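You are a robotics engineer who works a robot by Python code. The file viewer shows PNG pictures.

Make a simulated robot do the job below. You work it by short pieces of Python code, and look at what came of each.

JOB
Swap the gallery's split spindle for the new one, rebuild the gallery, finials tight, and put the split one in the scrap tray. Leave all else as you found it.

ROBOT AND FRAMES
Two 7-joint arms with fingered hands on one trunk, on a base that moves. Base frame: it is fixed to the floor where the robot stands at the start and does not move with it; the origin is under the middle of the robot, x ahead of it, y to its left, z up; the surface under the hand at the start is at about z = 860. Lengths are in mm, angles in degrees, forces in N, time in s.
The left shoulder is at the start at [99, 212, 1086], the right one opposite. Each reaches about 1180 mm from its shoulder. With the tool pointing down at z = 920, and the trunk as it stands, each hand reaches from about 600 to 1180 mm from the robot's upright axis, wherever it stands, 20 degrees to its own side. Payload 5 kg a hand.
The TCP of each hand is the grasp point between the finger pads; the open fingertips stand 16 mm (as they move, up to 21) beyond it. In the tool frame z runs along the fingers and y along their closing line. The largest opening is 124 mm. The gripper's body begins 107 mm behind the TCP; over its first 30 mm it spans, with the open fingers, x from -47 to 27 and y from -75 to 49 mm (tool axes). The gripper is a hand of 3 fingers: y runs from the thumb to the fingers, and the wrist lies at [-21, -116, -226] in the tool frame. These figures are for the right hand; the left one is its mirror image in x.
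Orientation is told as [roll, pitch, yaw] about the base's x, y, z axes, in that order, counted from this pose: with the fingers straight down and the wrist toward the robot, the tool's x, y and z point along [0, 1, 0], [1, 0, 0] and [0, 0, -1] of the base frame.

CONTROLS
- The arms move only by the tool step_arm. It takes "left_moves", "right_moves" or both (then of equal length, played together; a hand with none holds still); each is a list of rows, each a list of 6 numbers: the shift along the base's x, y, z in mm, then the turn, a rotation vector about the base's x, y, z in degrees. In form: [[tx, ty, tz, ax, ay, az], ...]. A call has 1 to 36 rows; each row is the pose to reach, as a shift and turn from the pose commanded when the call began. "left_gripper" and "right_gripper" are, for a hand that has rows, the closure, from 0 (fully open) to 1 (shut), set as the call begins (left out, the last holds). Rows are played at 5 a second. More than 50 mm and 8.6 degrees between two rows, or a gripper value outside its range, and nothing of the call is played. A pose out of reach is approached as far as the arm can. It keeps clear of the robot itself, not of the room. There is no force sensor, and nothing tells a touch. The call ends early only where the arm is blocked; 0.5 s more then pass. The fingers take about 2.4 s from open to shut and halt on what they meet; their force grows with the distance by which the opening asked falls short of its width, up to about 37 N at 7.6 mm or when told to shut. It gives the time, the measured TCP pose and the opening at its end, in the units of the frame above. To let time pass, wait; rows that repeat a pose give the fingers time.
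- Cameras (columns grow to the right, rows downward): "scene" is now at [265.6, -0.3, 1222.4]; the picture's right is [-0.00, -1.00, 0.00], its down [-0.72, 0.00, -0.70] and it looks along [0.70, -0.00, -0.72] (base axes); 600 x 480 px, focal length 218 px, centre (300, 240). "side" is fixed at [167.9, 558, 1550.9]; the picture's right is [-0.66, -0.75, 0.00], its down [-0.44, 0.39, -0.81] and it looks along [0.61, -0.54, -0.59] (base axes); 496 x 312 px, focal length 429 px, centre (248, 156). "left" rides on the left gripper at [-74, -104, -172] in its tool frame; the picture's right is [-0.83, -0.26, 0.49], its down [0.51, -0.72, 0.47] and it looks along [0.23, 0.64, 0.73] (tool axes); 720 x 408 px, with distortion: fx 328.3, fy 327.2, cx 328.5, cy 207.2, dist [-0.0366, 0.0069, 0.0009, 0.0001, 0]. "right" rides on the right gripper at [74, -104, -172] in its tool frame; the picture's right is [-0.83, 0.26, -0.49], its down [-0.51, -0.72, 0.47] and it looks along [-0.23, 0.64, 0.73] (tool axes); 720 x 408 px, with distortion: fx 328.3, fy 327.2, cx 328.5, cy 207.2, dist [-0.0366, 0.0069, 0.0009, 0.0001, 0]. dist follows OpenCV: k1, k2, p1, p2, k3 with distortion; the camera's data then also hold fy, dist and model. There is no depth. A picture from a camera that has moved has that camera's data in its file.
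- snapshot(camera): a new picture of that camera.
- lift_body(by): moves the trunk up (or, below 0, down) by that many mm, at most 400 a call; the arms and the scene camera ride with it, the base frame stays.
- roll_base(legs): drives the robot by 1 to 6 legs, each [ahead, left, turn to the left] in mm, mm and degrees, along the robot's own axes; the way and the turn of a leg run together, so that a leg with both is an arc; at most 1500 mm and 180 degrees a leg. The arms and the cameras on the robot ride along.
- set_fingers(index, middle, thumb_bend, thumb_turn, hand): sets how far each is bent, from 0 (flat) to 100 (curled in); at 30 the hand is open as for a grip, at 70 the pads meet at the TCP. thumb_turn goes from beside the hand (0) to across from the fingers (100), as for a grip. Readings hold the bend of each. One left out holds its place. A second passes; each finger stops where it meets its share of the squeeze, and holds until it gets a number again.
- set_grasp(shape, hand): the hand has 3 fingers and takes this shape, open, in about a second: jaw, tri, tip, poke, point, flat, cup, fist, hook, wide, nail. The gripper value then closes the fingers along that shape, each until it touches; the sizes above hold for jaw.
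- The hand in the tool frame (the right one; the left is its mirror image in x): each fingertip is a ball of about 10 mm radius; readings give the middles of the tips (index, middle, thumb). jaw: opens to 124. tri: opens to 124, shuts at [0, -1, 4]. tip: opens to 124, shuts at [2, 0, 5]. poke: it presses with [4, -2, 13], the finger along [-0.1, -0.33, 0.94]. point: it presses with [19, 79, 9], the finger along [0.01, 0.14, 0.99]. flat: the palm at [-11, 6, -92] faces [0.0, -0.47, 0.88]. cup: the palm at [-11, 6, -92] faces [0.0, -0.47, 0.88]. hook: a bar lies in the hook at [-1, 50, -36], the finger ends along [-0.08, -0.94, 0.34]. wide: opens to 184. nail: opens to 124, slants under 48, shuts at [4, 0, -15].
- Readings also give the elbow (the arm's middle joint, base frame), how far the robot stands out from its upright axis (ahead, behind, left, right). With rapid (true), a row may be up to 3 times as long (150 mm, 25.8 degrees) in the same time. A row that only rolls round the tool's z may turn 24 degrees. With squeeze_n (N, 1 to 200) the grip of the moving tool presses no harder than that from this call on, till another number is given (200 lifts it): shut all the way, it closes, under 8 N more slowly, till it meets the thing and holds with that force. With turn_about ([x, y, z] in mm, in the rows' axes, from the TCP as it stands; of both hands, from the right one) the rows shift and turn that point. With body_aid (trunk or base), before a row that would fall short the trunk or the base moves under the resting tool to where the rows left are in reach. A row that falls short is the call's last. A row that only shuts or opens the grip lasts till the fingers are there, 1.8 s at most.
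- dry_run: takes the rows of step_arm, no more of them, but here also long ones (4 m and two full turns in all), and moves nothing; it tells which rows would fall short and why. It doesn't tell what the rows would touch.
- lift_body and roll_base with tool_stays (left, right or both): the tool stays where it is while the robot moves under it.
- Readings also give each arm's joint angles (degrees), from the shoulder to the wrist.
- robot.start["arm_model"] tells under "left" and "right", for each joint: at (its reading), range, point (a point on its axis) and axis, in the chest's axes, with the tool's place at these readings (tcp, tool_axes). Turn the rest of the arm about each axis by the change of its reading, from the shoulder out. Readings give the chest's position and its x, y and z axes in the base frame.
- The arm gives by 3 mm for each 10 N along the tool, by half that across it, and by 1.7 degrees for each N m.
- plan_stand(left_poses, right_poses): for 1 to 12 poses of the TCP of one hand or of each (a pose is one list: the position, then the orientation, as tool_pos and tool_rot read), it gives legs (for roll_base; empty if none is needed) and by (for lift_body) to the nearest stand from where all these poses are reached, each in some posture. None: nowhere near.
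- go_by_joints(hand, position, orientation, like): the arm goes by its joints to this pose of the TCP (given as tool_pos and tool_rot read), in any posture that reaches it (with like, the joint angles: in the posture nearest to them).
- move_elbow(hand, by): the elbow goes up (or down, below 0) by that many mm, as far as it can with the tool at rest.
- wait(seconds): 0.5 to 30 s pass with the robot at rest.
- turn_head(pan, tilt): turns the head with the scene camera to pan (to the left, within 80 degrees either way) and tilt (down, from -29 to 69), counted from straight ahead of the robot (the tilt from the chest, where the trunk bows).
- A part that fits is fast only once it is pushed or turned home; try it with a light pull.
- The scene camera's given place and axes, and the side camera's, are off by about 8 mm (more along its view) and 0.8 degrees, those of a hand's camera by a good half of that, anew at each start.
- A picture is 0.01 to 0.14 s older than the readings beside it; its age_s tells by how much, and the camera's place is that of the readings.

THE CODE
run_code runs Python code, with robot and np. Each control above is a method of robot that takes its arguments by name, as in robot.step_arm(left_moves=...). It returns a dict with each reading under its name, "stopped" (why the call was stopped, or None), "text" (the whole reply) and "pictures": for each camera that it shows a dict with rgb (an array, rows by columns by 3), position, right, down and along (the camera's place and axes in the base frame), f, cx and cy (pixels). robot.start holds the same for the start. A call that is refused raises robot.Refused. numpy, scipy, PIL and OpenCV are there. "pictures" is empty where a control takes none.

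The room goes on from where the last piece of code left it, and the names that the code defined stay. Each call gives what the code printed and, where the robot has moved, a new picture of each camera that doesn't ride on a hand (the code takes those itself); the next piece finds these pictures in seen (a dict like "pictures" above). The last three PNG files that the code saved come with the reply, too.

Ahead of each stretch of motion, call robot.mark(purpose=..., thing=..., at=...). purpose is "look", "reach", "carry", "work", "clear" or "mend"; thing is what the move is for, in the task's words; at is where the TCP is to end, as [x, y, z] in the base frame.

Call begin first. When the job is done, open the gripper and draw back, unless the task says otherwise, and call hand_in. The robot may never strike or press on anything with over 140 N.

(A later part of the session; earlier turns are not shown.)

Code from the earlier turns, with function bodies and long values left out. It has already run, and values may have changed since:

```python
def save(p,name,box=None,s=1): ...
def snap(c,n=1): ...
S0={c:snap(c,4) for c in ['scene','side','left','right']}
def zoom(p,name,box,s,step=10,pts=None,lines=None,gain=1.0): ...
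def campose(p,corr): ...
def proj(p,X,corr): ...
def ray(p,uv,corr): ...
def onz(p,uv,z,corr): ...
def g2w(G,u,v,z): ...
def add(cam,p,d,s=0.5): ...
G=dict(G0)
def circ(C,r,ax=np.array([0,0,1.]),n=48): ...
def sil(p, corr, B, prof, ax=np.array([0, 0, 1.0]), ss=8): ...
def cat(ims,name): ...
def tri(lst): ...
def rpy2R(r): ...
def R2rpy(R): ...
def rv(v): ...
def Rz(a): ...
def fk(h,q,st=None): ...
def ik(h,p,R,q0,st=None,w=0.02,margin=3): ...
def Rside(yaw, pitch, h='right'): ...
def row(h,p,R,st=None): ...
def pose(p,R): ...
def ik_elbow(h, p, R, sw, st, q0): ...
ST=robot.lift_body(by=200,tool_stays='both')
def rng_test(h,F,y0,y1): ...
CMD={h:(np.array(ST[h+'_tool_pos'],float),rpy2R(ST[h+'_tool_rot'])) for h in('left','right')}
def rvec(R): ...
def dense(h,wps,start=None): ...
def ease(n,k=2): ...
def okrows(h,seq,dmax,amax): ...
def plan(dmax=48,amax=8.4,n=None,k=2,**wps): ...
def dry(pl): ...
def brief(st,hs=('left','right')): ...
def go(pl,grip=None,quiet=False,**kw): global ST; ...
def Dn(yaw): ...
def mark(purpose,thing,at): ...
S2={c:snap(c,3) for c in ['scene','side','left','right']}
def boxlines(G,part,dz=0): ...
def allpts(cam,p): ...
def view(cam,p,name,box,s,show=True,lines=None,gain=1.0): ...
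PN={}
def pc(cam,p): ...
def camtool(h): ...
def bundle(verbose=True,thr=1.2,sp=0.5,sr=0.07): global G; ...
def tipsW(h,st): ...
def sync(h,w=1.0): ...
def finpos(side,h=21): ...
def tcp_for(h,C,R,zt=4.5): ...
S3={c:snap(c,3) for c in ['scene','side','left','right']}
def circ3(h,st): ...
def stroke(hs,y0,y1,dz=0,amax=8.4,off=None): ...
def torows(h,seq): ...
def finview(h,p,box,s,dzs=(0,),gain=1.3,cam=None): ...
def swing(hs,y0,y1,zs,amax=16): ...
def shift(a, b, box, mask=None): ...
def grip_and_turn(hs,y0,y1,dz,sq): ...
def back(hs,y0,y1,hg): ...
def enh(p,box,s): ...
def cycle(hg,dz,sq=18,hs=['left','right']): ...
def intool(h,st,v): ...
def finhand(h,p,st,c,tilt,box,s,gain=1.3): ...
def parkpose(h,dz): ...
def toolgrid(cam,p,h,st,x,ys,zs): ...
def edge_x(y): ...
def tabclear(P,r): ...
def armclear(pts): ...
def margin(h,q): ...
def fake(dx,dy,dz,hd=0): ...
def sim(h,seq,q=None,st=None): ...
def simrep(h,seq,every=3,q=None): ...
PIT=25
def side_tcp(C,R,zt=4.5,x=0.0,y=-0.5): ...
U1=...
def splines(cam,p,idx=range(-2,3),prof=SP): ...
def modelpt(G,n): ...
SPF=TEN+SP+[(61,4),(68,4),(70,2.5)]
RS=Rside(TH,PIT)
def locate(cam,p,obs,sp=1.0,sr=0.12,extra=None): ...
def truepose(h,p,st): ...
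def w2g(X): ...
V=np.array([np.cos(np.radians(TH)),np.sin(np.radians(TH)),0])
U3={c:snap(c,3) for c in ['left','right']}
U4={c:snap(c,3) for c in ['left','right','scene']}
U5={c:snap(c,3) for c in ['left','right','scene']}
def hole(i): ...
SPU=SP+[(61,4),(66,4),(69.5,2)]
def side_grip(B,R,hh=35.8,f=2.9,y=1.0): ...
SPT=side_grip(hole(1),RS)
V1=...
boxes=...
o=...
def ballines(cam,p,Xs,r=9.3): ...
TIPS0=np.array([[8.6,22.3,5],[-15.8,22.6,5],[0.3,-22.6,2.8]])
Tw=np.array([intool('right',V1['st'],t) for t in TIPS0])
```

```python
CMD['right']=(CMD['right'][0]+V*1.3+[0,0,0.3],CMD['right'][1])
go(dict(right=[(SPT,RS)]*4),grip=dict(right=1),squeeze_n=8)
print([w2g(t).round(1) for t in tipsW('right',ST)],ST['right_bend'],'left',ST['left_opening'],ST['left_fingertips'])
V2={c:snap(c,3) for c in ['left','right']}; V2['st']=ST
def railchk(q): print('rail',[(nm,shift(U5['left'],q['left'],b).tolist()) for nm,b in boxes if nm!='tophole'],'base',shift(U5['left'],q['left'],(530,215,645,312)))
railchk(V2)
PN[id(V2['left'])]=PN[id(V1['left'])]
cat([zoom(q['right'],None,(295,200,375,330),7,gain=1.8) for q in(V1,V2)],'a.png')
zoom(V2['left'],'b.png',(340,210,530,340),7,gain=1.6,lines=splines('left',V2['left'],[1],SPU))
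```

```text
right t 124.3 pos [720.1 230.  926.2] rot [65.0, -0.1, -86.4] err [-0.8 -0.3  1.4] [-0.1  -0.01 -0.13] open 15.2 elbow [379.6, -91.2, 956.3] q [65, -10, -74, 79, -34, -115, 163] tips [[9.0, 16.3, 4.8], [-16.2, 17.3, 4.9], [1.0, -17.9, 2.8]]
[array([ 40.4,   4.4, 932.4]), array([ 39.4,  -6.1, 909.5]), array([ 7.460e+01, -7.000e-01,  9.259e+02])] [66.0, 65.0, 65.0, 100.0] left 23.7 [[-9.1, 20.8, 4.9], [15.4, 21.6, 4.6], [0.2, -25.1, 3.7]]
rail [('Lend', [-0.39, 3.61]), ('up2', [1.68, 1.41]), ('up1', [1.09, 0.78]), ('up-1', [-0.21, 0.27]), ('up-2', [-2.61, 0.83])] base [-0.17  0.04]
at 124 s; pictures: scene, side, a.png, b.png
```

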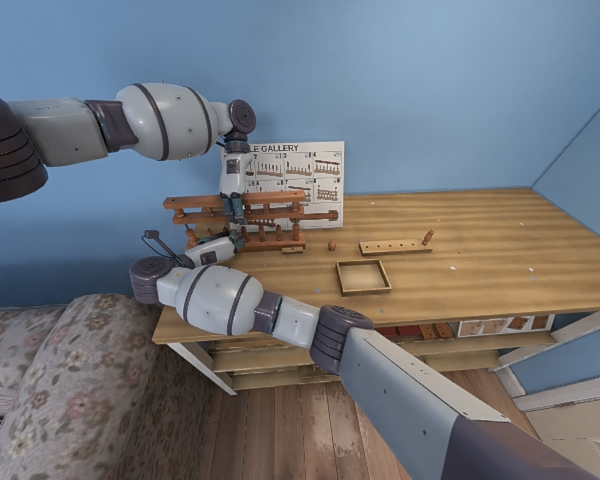

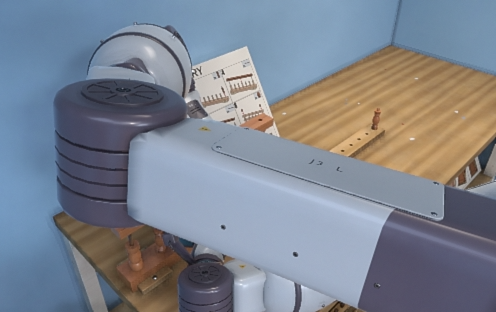

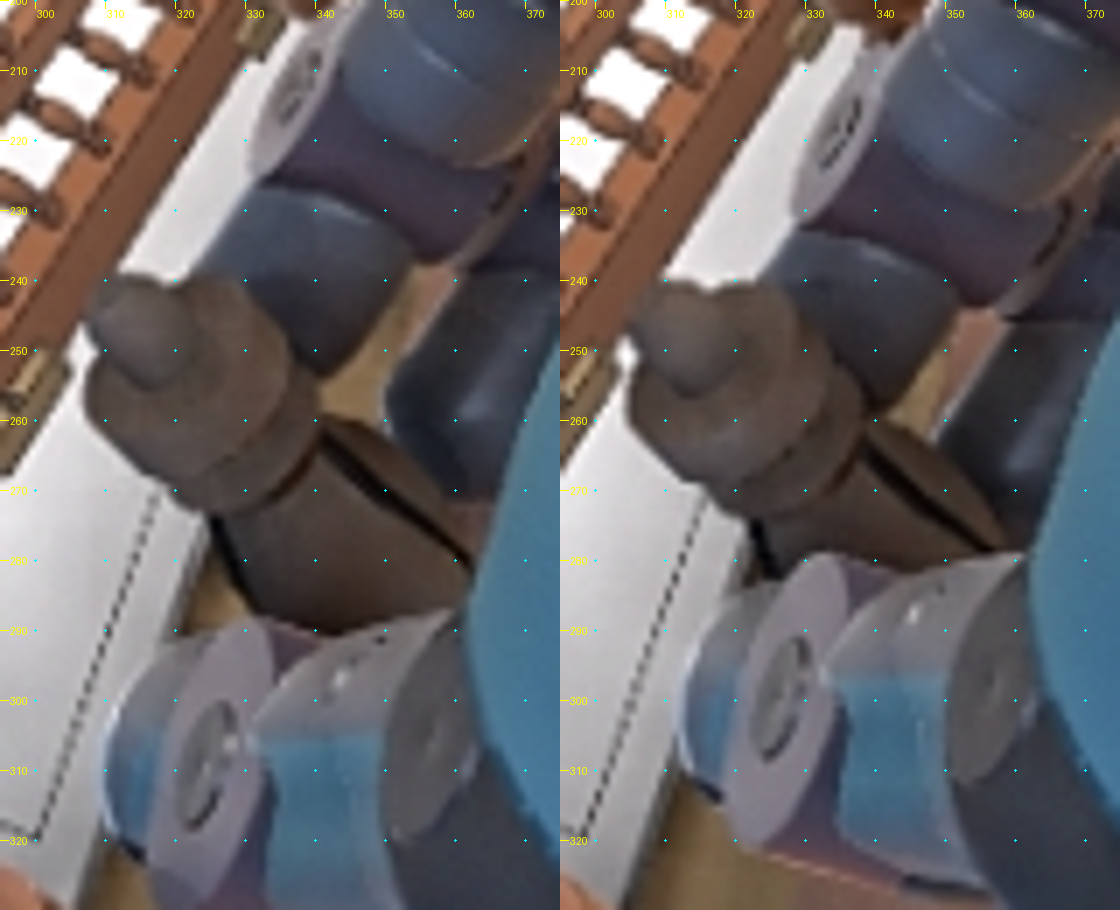

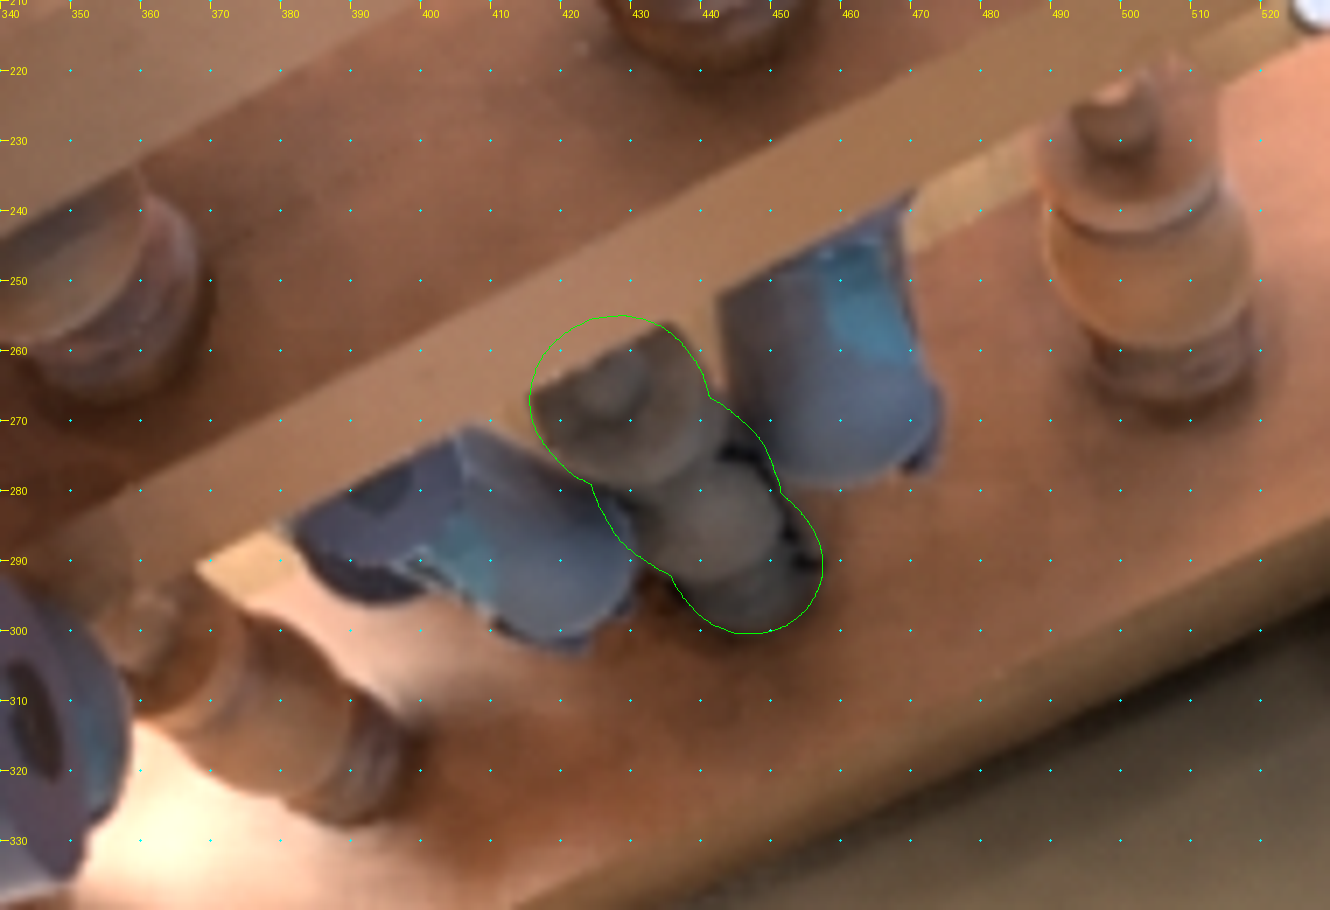

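```python
mark('carry','split spindle',SPT+[0,0,17])
go(dict(right=[(SPT+[0,0,d],RS) for d in(2,5,9,13,17)]))
V3={c:snap(c,3) for c in ['left','right']}; V3['st']=ST; railchk(V3)
PN[id(V3['left'])]=PN[id(V1['left'])]
cat([zoom(q['right'],None,(295,200,375,330),7,gain=1.8) for q in(V2,V3)],'a.png')
zoom(V3['left'],'b.png',(370,220,500,330),9,gain=1.6,lines=[sil(V3['left'],pc('left',V3['left']),hole(1)+[0,0,17],SPF),proj(V3['left'],circ(hole(1),4.3),pc('left',V3['left']))])
```

```text
right t 125.8 pos [721.  230.1 942.6] rot [65.0, -0.1, -86.4] err [ 0.1 -0.2  0.8] [-0.1  -0.01 -0.13] open 14.1 elbow [378.0, -89.6, 954.2] q [65, -11, -72, 80, -36, -115, 160] tips [[7.8, 15.4, 5.2], [-15.6, 16.0, 4.5], [1.0, -17.9, 2.8]]
rail [('Lend', [-0.58, 4.22]), ('up2', [1.83, 1.59]), ('up1', [1.23, 0.88]), ('up-1', [-0.3, 0.22]), ('up-2', [-2.94, 0.81])] base [-0.18 -0.  ]
at 126 s; pictures: scene, side, a.png, b.png
```

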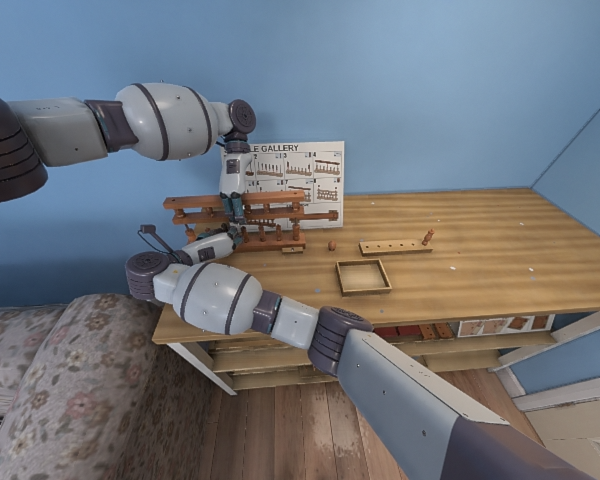

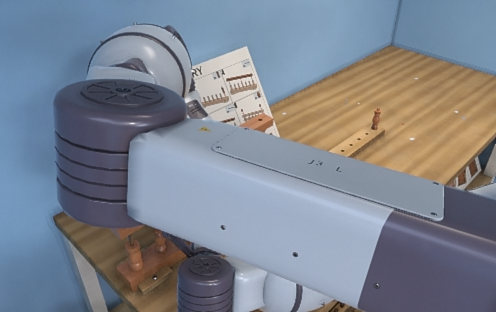

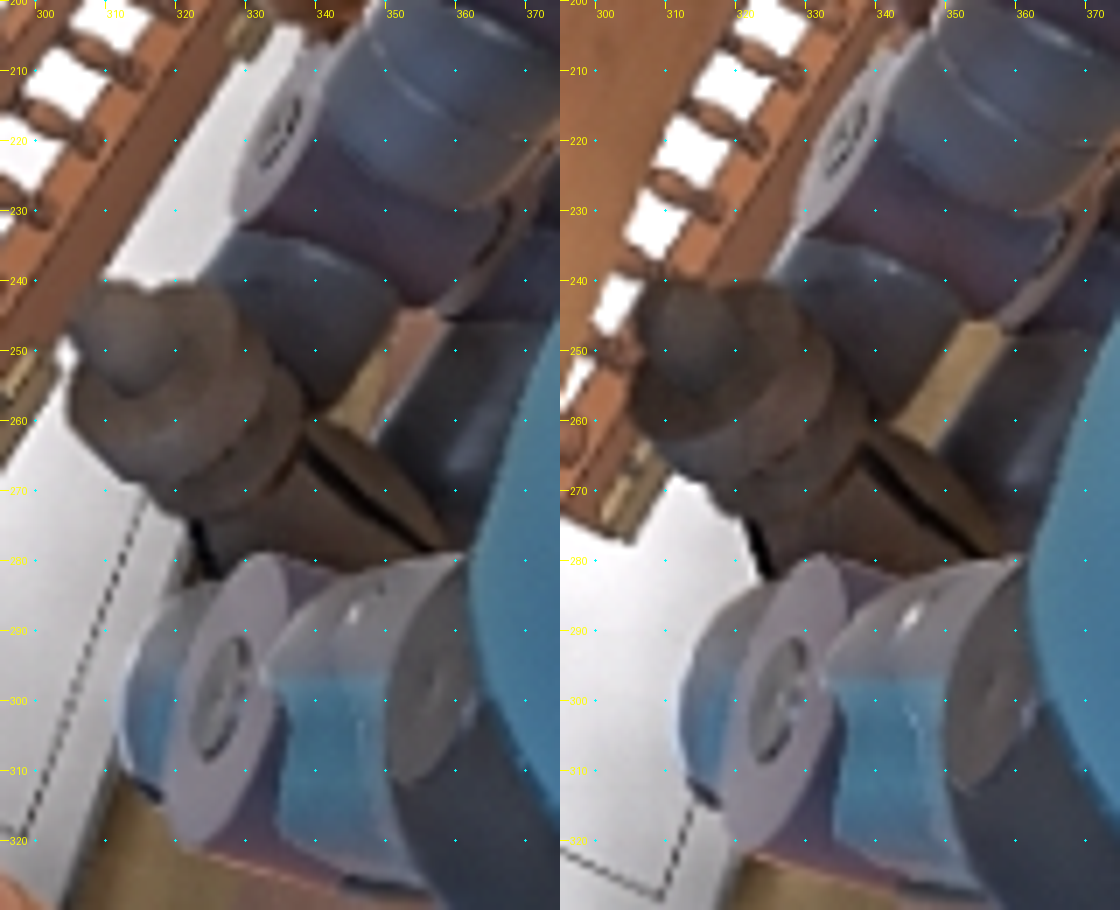

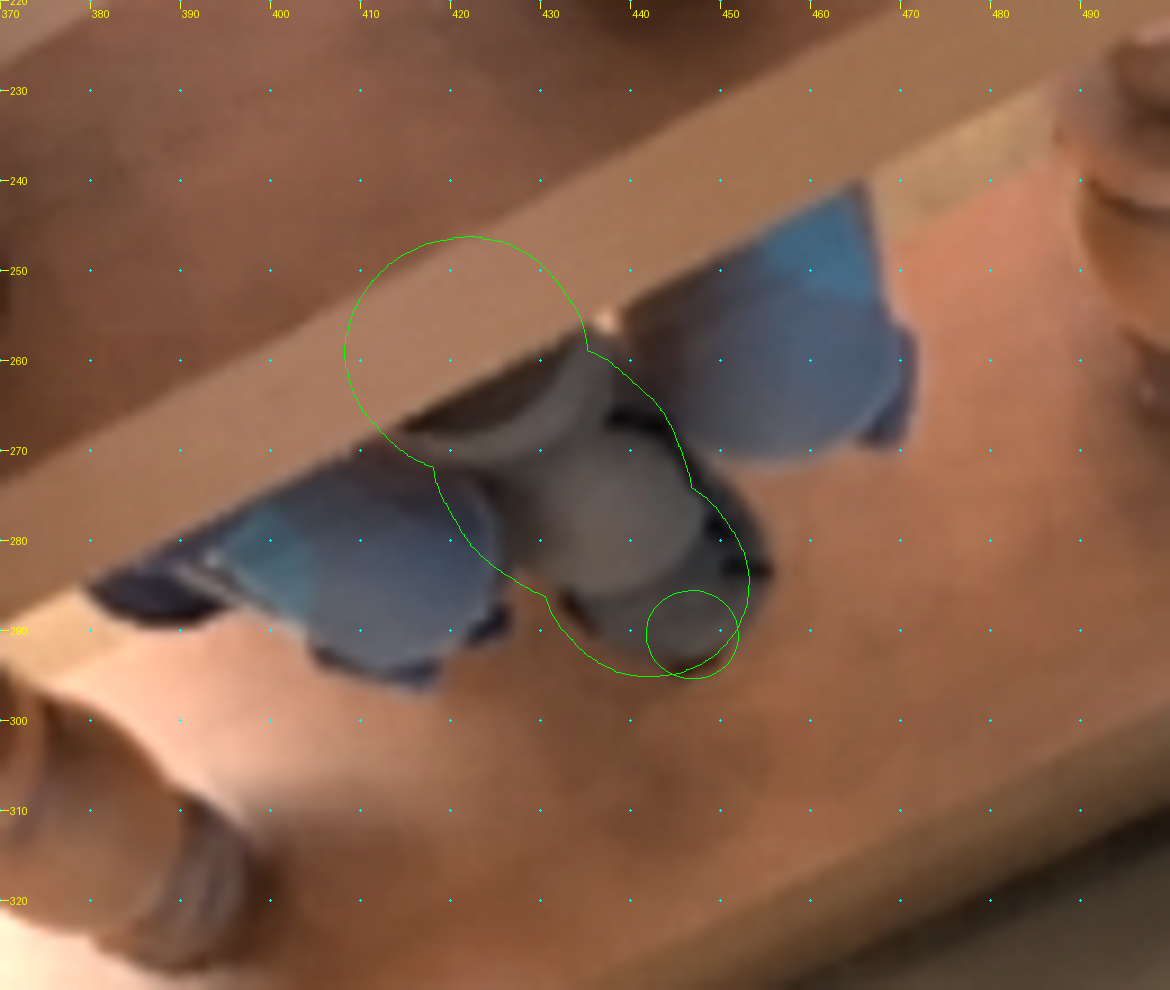

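```python
def tri(lst):
    A=np.zeros((3,3));b=np.zeros(3)
    for cam,p,uv in lst:
        C,d=ray(p,uv,pc(cam,p)); M=np.eye(3)-np.outer(d,d); A+=M;b+=M@C
    return np.linalg.solve(A,b)
TC=[tri([('scene',S0['scene'],(351.5,222.7)),('side',S0['side'],(325.3,185)),('left',S2['left'],(530,39.5))]),
    tri([('scene',S0['scene'],(365,261)),('side',S0['side'],(364.3,206.5)),('left',S2['left'],(618.3,25.3))]),
    tri([('scene',S0['scene'],(437.5,256.5)),('side',S0['side'],(395.7,178.8))]),
    tri([('scene',S0['scene'],(414,219)),('side',S0['side'],(357.5,160)),('right',S3['right'],(317.5,144.3))])]
print(np.round(TC,1)); TRAYC=np.mean(TC,0)
print('inner floor corner',tri([('scene',S0['scene'],(408,228)),('side',S0['side'],(357.5,169.5)),('right',S3['right'],(323.3,157.3))]))
RT=Rside(12,100); TT=np.array([TRAYC[0]+3,TRAYC[1]-4,864+20])
W=[(SPT-V*50+[0,0,26],RS),([652,195,995],Rside(12,23)),([645,110,1020],Rside(30,28)),([625,-50,1015],Rside(30,60)),(TT+[0,8,75],Rside(14,93)),(TT+[0,0,8],RT),(TT,RT)]
pl=plan(right=W); print(len(pl['right']),dry(pl)); o=simrep('right',pl['right'],1)
```

```text
[[ 639.2 -121.7  887.7]
 [ 530.2 -127.7  888.4]
 [ 541.  -270.4  886.3]
 [ 647.5 -261.5  889.5]]
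inner floor corner [ 632.71424399 -247.58390745  876.03900119]
17 ['every row is in reach']
0 [702. 230. 943.] [  60  -12  -69   82  -42 -115  156] e0.0 elbow [352. -84. 933.] wrist [ 481.  332. 1019.] clear 43
1 [674. 228. 949.] [  55  -12  -67   86  -49 -115  152] e0.0 elbow [321. -78. 911.] wrist [ 453.  329. 1025.] clear 50
2 [655. 207. 984.] [  56   -7  -68   98  -49 -114  147] e0.0 elbow [ 327. -120.  903.] wrist [ 424.  285. 1054.] clear 53
3 [ 649.  175. 1005.] [  56   -1  -68  108  -44 -111  141] e0.0 elbow [ 333. -174.  898.] wrist [ 411.  224. 1078.] clear 49
4 [ 647.  138. 1017.] [  56    6  -65  117  -37 -107  136] e0.0 elbow [ 334. -233.  898.] wrist [ 406.  156. 1098.] clear 51
5 [ 644.   99. 1020.] [  56   12  -62  124  -29 -105  132] e0.0 elbow [ 332. -284.  901.] wrist [ 408.   97. 1115.] clear 58
6 [ 640.   59. 1019.] [  56   15  -58  127  -22 -110  125] e0.0 elbow [ 336. -304.  909.] wrist [ 417.   64. 1142.] clear 58
7 [ 635.   18. 1018.] [  54   15  -51  129  -19 -115  115] e0.0 elbow [ 323. -307.  900.] wrist [ 428.   32. 1166.] clear 68
8 [ 629.  -23. 1017.] [  44    5  -37  130  -27 -115   92] e0.1 elbow [ 264. -233.  856.] wrist [ 442.    3. 1187.] clear 102
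9 [ 623.  -59. 1014.] [  40   -5  -26  130  -36 -115   72] e0.0 elbow [ 233. -155.  846.] wrist [ 458.  -20. 1203.] clear 114
10 [ 615.  -97. 1009.] [  39  -13  -18  130  -46 -115   59] e0.0 elbow [221. -93. 854.] wrist [ 475.  -39. 1213.] clear 119
11 [ 606. -134.  999.] [  39  -18  -12  128  -54 -115   49] e0.0 elbow [221. -58. 866.] wrist [ 494.  -59. 1215.] clear 119
12 [ 598. -166.  984.] [  40  -21   -7  126  -60 -115   43] e0.0 elbow [226. -39. 875.] wrist [ 517.  -75. 1208.] clear 114
13 [ 593. -187.  966.] [  41  -22   -4  122  -67 -115   39] e0.0 elbow [232. -29. 882.] wrist [ 544.  -82. 1193.] clear 105
14 [ 592. -196.  935.] [  41  -22   -2  117  -69 -115   40] e0.0 elbow [230. -30. 880.] wrist [ 569.  -83. 1161.] clear 91
15 [ 592. -199.  900.] [  39  -22   -1  114  -68 -114   42] e0.0 elbow [221. -34. 875.] wrist [ 583.  -83. 1126.] clear 80
16 [ 592. -199.  884.] [  38  -22    0  112  -68 -113   43] e0.0 elbow [215. -35. 873.] wrist [ 586.  -82. 1110.] clear 75
at 126 s; pictures: scene, side
```

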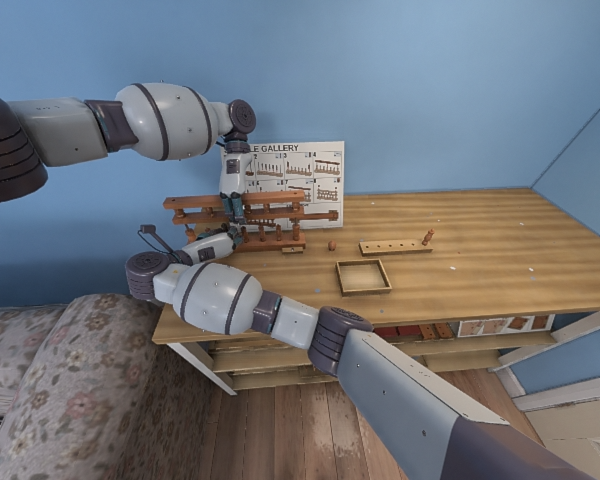

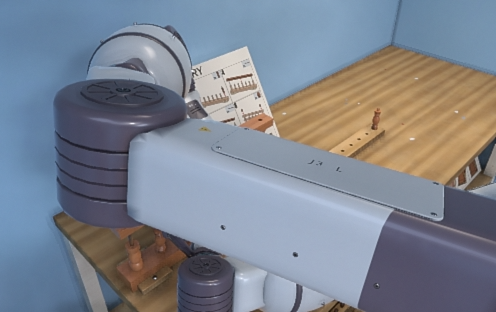

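```python
def rect(c,a,b,z,th):
    v=np.array([np.cos(np.radians(th)),np.sin(np.radians(th)),0]); u=np.array([-v[1],v[0],0]); c=np.r_[c[:2],z]
    q=[c+a*v+b*u,c-a*v+b*u,c-a*v-b*u,c+a*v-b*u]; return np.vstack([np.linspace(q[i],q[(i+1)%4],6) for i in range(4)])
def trayl(cam,p): return [proj(p,rect(TRAYC,*x,3.7),pc(cam,p)) for x in[(55,70,888),(51,66,864)]]
cat([zoom(U1['right'],None,(445,0,560,95),6,gain=1.3,lines=trayl('right',U1['right'])),zoom(S0['scene'],None,(345,212,445,275),7,gain=1.5,lines=trayl('scene',S0['scene']))],'a.png')
RT=Rside(72,100); TT=np.array([TRAYC[0]+2,TRAYC[1]+3,864+20])
W=[(SPT-V*50+[0,0,26],RS),([652,195,995],Rside(12,23)),([645,110,1020],Rside(34,26)),([630,-50,1015],Rside(58,52)),(TT+[0,10,80],Rside(70,90)),(TT+[0,0,10],RT),(TT,RT)]
pl=plan(right=W); print(len(pl['right']),dry(pl)); o=simrep('right',pl['right'],1)
```

```text
18 ['every row is in reach']
0 [702. 230. 943.] [  60  -12  -69   82  -43 -115  156] e0.0 elbow [352. -83. 933.] wrist [ 481.  332. 1019.] clear 43
1 [673. 227. 950.] [  55  -12  -67   86  -50 -115  152] e0.0 elbow [320. -78. 911.] wrist [ 452.  329. 1026.] clear 50
2 [655. 205. 986.] [  56   -7  -68   98  -49 -114  146] e0.0 elbow [ 327. -122.  902.] wrist [ 422.  282. 1056.] clear 53
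3 [ 649.  175. 1005.] [  56    0  -68  108  -44 -110  142] e0.0 elbow [ 332. -177.  897.] wrist [ 409.  221. 1076.] clear 50
4 [ 647.  144. 1016.] [  56    7  -66  117  -38 -105  138] e0.0 elbow [ 333. -235.  897.] wrist [ 404.  157. 1091.] clear 52
5 [ 645.  112. 1020.] [ 55  14 -64 124 -30 -99 135] e0.0 elbow [ 328. -299.  902.] wrist [ 404.   91. 1099.] clear 63
6 [ 642.   76. 1020.] [ 56  20 -61 129 -20 -97 129] e0.0 elbow [ 329. -348.  917.] wrist [ 411.   38. 1118.] clear 70
7 [ 639.   37. 1019.] [ 57  26 -57 132  -9 -96 123] e0.0 elbow [ 327. -399.  938.] wrist [ 420.  -14. 1137.] clear 84
8 [ 636.   -2. 1018.] [ 59  33 -54 134   2 -94 118] e0.0 elbow [ 322. -448.  964.] wrist [ 431.  -63. 1156.] clear 106
9 [ 632.  -38. 1016.] [ 60  39 -51 135  13 -91 112] e0.0 elbow [ 315. -490.  994.] wrist [ 444. -106. 1173.] clear 132
10 [ 626.  -70. 1013.] [ 62  43 -50 136  21 -92 106] e0.0 elbow [ 314. -517. 1020.] wrist [ 453. -132. 1189.] clear 152
11 [ 617. -103. 1007.] [ 64  46 -50 136  26 -95 100] e0.0 elbow [ 311. -537. 1042.] wrist [ 457. -150. 1200.] clear 171
12 [ 606. -134.  998.] [ 66  49 -51 136  29 -97  94] e0.0 elbow [ 307. -553. 1061.] wrist [ 460. -163. 1205.] clear 188
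13 [ 597. -161.  985.] [  68   50  -53  135   31 -100   89] e0.0 elbow [ 306. -563. 1073.] wrist [ 464. -170. 1202.] clear 200
14 [ 592. -179.  969.] [  69   50  -56  134   31 -103   84] e0.0 elbow [ 311. -563. 1080.] wrist [ 472. -166. 1193.] clear 201
15 [ 591. -189.  936.] [  70   49  -60  131   28 -105   80] e0.0 elbow [ 317. -555. 1074.] wrist [ 481. -153. 1162.] clear 193
16 [ 591. -192.  900.] [  69   48  -64  129   24 -105   78] e0.0 elbow [ 318. -547. 1064.] wrist [ 486. -142. 1126.] clear 168
17 [ 591. -192.  884.] [  68   48  -65  128   23 -105   78] e0.0 elbow [ 317. -545. 1059.] wrist [ 487. -139. 1110.] clear 156
at 126 s; pictures: scene, side, a.png
```

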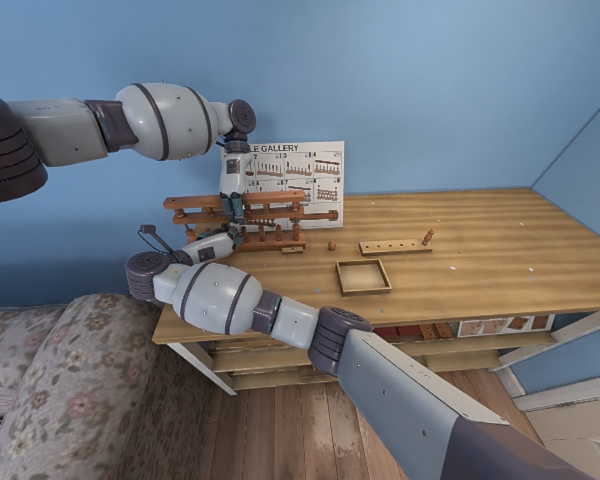

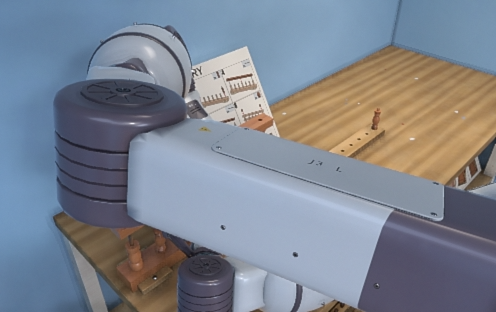

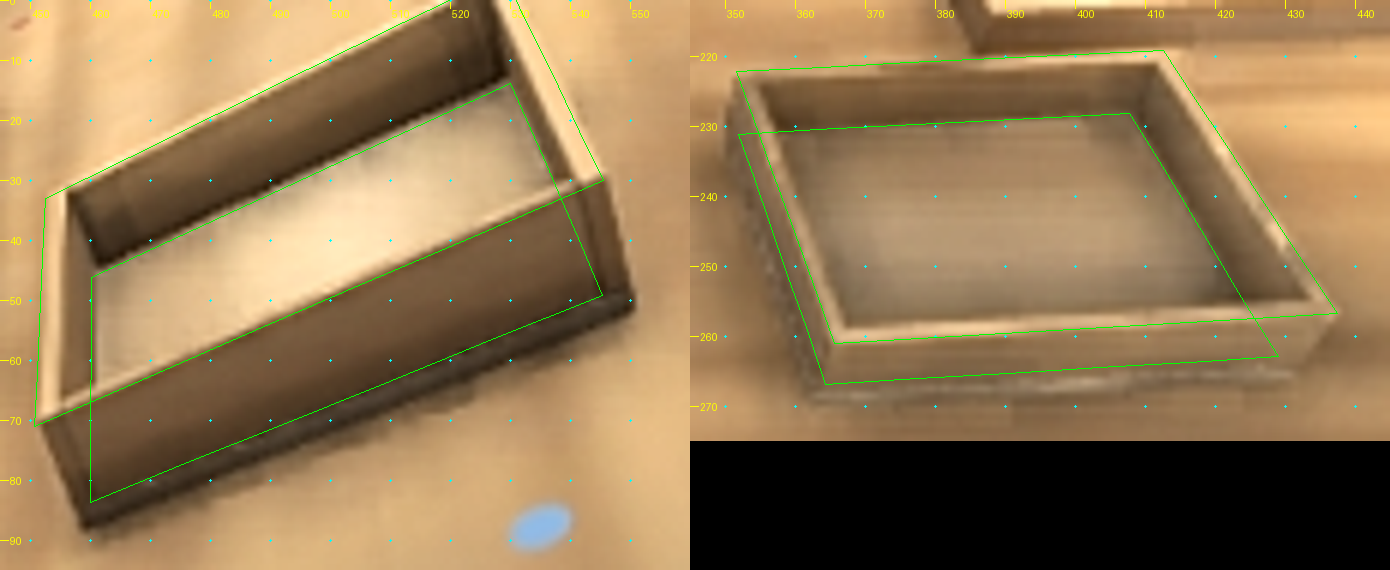

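```python
TT[2]=886
W=[(SPT-V*50+[0,0,26],RS),([652,195,995],Rside(12,23)),([645,110,1020],Rside(34,26)),([630,-50,1015],Rside(58,52)),(TT+[0,10,80],Rside(70,90)),(TT+[0,0,14],RT),(TT,RT)]
pl=plan(dmax=42,k=3,right=W); d=dry(pl); print(len(pl['right']),d)
if d==['every row is in reach']:
    mark('carry','split spindle',TT); go(pl)
    V4={c:snap(c,3) for c in ['left','right','side']}; V4['st']=ST; railchk(V4)
    PN[id(V4['left'])]=PN[id(V1['left'])]
    save(V4['right'],'a.png',None,2)
    zoom(V4['left'],'b.png',(370,220,500,330),9,gain=1.4,lines=[proj(V4['left'],circ(hole(1),4.3),pc('left',V4['left']))])
```

```text
23 ['every row is in reach']
right t 130.8 pos [ 592.4 -191.8  887.2] rot [-10.2, -0.1, -17.9] err [1.  0.5 1.2] [-0.22 -0.03  0.1 ] open 11.4 elbow [324.9, -547.6, 1080.1] q [72, 49, -70, 128, 25, -104, 80] tips [[8.0, 13.7, 5.3], [-16.0, 13.0, 3.7], [-0.8, -13.5, 3.0]]
rail [('Lend', [-1.3, 5.3]), ('up2', [2.05, 1.56]), ('up1', [1.44, 0.65]), ('up-1', [-0.67, -0.09]), ('up-2', [-3.46, 0.46])] base [-0.41  0.28]
at 131 s; pictures: scene, side, a.png, b.png
```

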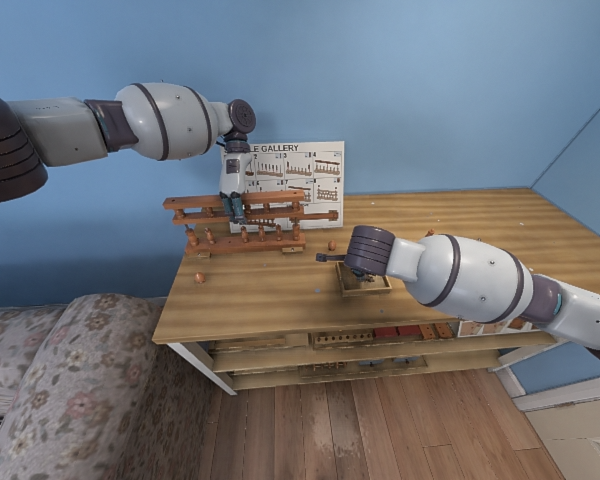

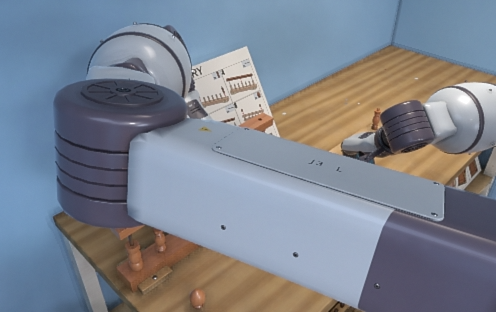

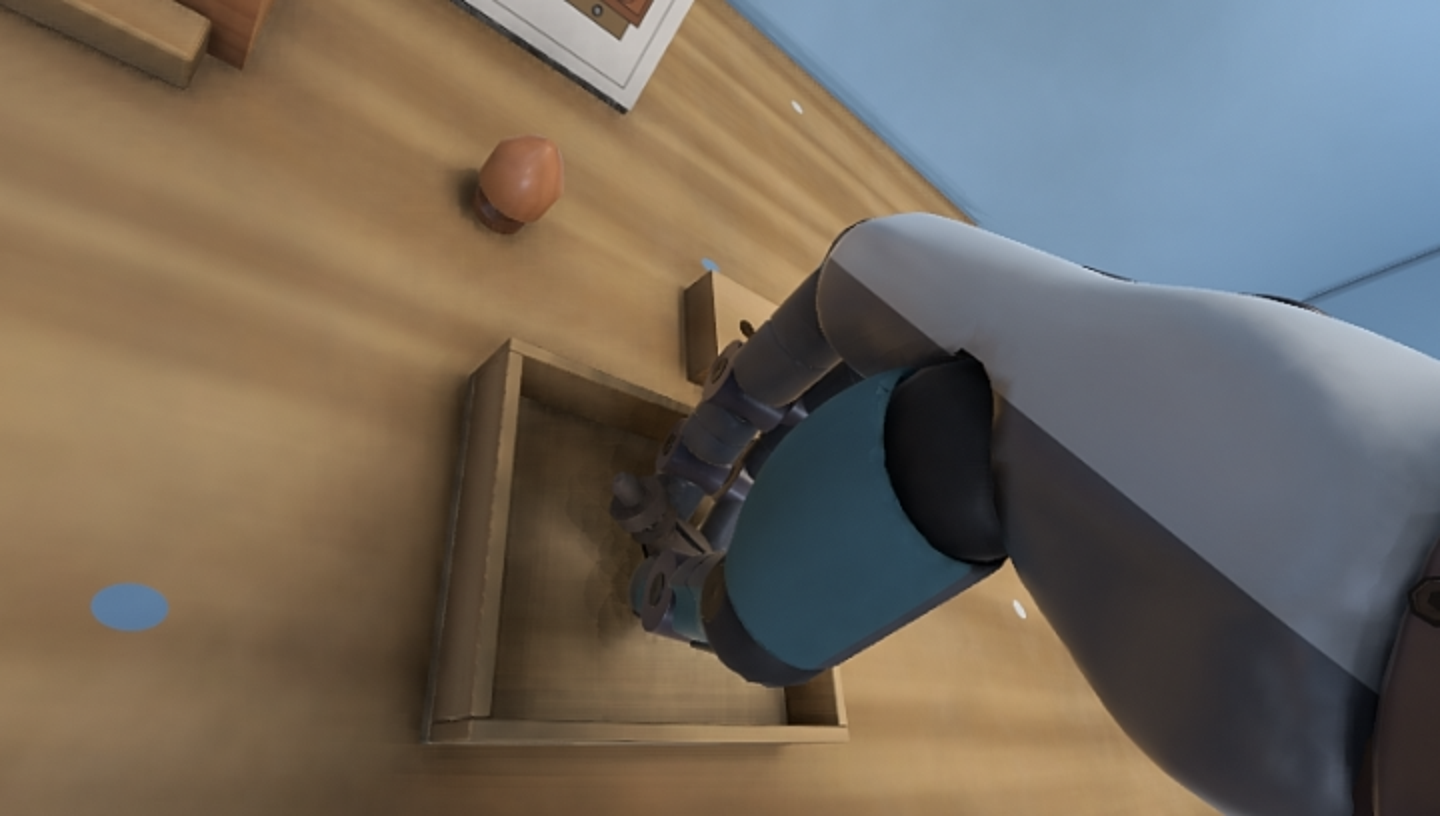

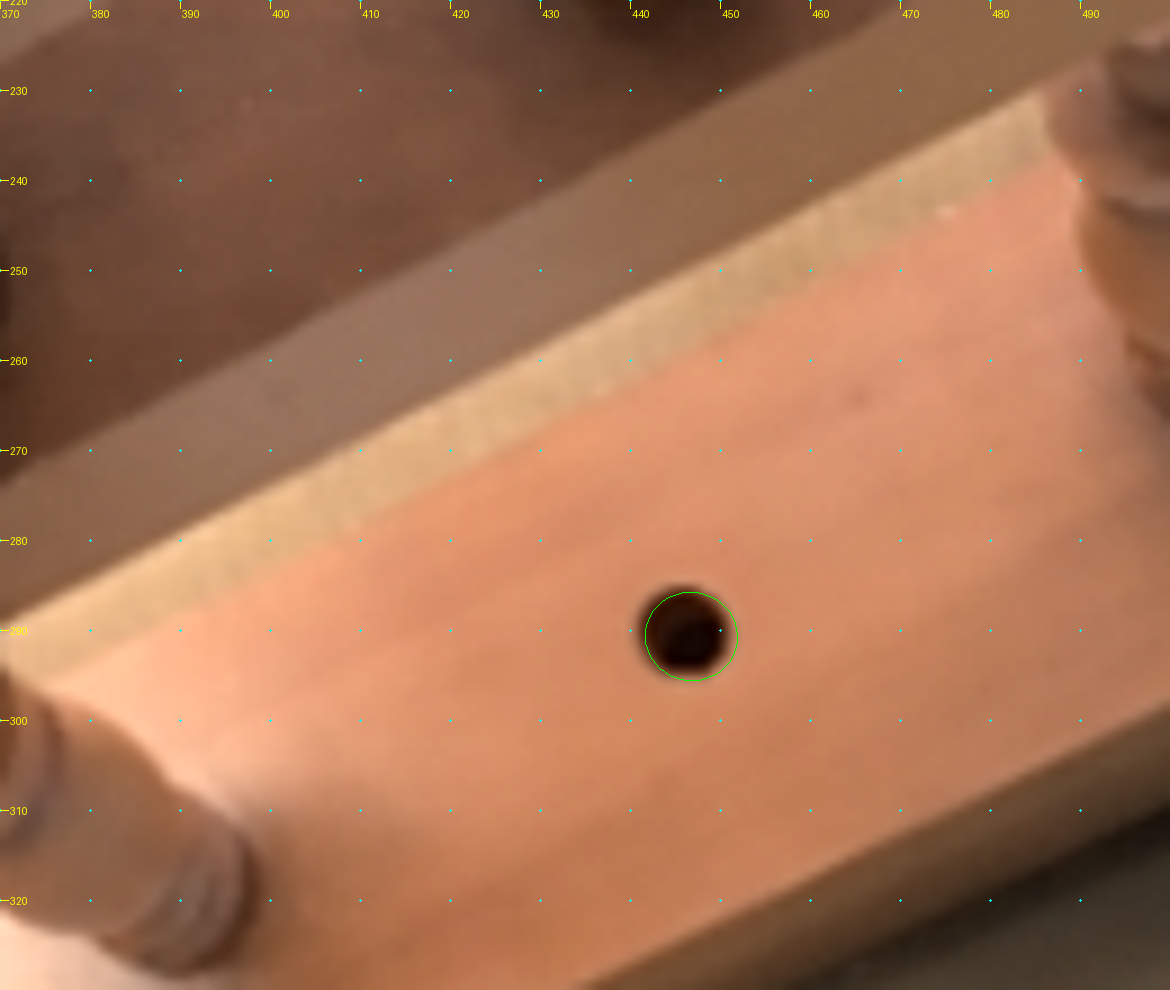

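```python
def sphand(p,st,c,tilt,prof=None,cam='right',extra=None):
    R=rpy2R(st['right_tool_rot']); a0=np.array([np.cos(np.radians(PIT)),0,-np.sin(np.radians(PIT))]); f0=np.array([np.sin(np.radians(PIT)),0,np.cos(np.radians(PIT))])
    a=a0+np.tan(np.radians(tilt[0]))*f0+np.tan(np.radians(tilt[1]))*np.array([0,1,0]); a/=np.linalg.norm(a)
    ctr=c[0]*f0+c[1]*np.array([0,1,0])+c[2]*a0
    ax=R@a; B=intool('right',st,ctr)-30.5*ax
    return B,ax
def splin(cam,p,B,ax,corr=None):
    co=pc(cam,p) if corr is None else corr
    return [sil(p,co,B,SPF,ax),proj(p,circ(B+61*ax,8.8,ax),co),proj(p,circ(B+69.5*ax,2,ax),co),proj(p,circ(B+49.5*ax,7.5,ax)[:25],co)]
ims=[]
for q in(V2,V3,V4):
    B,ax=sphand(q['right'],q['st'],[2.9,1,-5.3],[0,0]); ims.append(zoom(q['right'],None,(298,222,368,305),7,gain=2.0,lines=splin('right',q['right'],B,ax)))
cat(ims,'a.png')
```

```text
at 131 s; pictures: a.png
```

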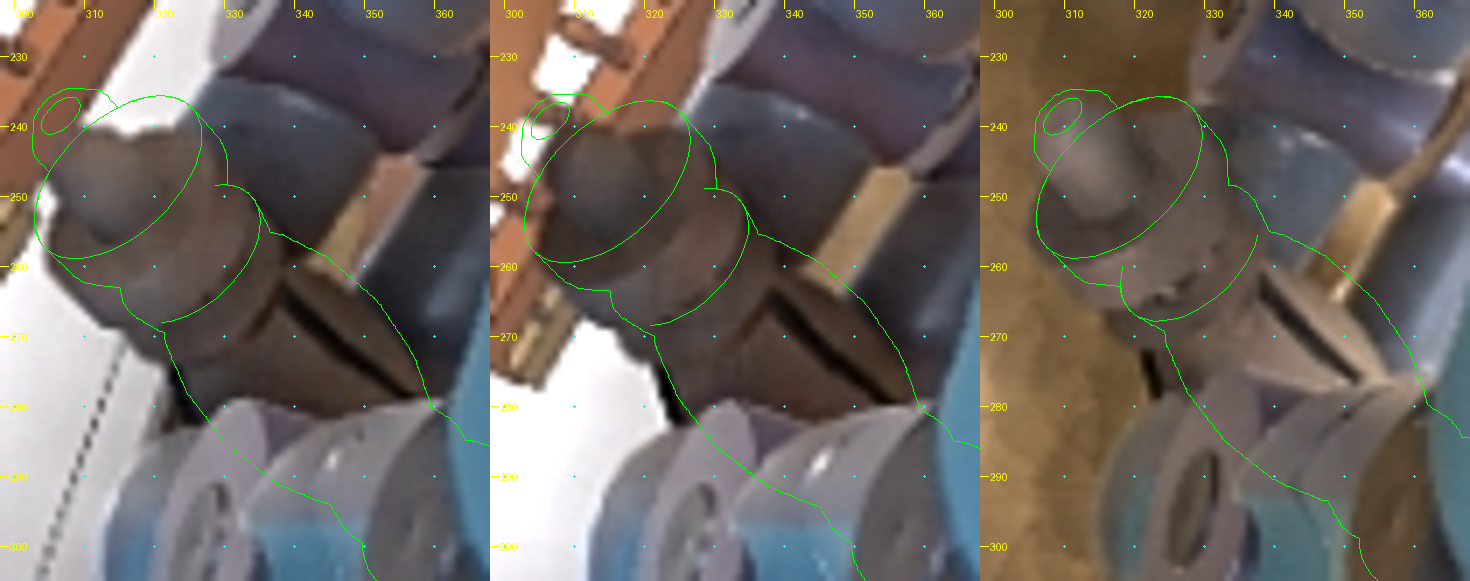

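```python
mark('clear','split spindle',TT)
go(dict(right=[(TT-[0,0,1],RT)]*3),grip=dict(right=0.77))
V5={c:snap(c,2) for c in ['right']}; V5['st']=ST
save(V5['right'],'a.png',(200,150,440,390),4)
NEWB=modelpt(G,'h_6'); print(NEWB,G['f_tipx'],G['f_tipy'],G['f_tipz'])
RN=Rside(45,PIT); NT=side_grip(NEWB,RN); fN=np.r_[RN[:2,2],0]; fN/=np.linalg.norm(fN)
W=[(TT+[0,0,50],Rside(70,96)),([600,-290,985],Rside(60,65)),([630,-450,975],Rside(48,33)),(NT-fN*50+[0,0,8],RN)]
pl=plan(right=W); print(len(pl['right']),dry(pl)); o=simrep('right',pl['right']+[(NT,RN)],1)
```

```text
right t 131.9 pos [ 591.  -191.6  885.5] rot [-10.1, -0.1, -17.9] err [-0.4  0.7  0.5] [-0.13 -0.06  0.1 ] open 27.0 elbow [322.5, -549.6, 1079.8] q [72, 49, -70, 128, 25, -104, 80] tips [[7.8, 23.9, 5.1], [-15.9, 22.1, 3.9], [-0.2, -23.3, 3.2]]
[ 718.21508057 -436.00374755  879.69412982] 719.3773638045172 -435.84132710297473 948.3594962647438
13 ['every row is in reach']
0 [ 591. -192.  903.] [  73   49  -68  129   26 -104   81] e0.0 elbow [ 327. -554. 1084.] wrist [ 486. -143. 1130.] clear 177
1 [ 591. -192.  934.] [  74   50  -65  131   29 -105   82] e0.0 elbow [ 327. -559. 1093.] wrist [ 484. -150. 1160.] clear 201
2 [ 592. -200.  954.] [  72   54  -61  133   32 -101   87] e0.0 elbow [ 304. -581. 1104.] wrist [ 474. -179. 1178.] clear 218
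3 [ 594. -223.  970.] [ 69  60 -57 135  34 -92  91] e0.0 elbow [ 264. -614. 1124.] wrist [ 463. -223. 1188.] clear 235
4 [ 596. -254.  981.] [ 66  68 -54 136  36 -81  95] e0.0 elbow [ 215. -646. 1155.] wrist [ 453. -274. 1190.] clear 253
5 [ 600. -286.  985.] [ 62  76 -52 136  36 -68 101] e0.0 elbow [ 167. -671. 1193.] wrist [ 444. -325. 1182.] clear 268
6 [ 603. -321.  985.] [ 58  83 -52 134  32 -55 110] e0.0 elbow [ 125. -685. 1234.] wrist [ 431. -372. 1165.] clear 251
7 [ 608. -364.  983.] [ 56  90 -55 132  25 -41 122] e0.0 elbow [  92. -692. 1276.] wrist [ 420. -425. 1143.] clear 232
8 [ 616. -407.  981.] [ 55  94 -60 127  11 -30 139] e0.1 elbow [  72. -693. 1301.] wrist [ 413. -475. 1119.] clear 209
9 [ 625. -441.  977.] [ 58  95 -67 123  -8 -24 162] e0.1 elbow [  65. -693. 1304.] wrist [ 410. -513. 1091.] clear 184
10 [ 644. -461.  963.] [ 132   94 -140  118  -18  -21  172] e1.2 elbow [  58. -692. 1260.] wrist [ 418. -532. 1058.] clear 150
11 [ 667. -470.  937.] [ 138   91 -147  116  -15  -21  172] e29.8 elbow [  78. -692. 1266.] wrist [ 436. -540. 1054.] clear 143
12 [ 680. -473.  923.] [  7  77 -13 110 -23 -18 172] e0.4 elbow [  63. -678. 1171.] wrist [ 448. -542. 1000.] clear 87
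13 [ 715. -437.  915.] [ 24  73 -27 109 -14 -21 160] e0.1 elbow [  95. -666. 1134.] wrist [ 483. -506.  991.] clear 76
at 132 s; pictures: scene, side, a.png
```

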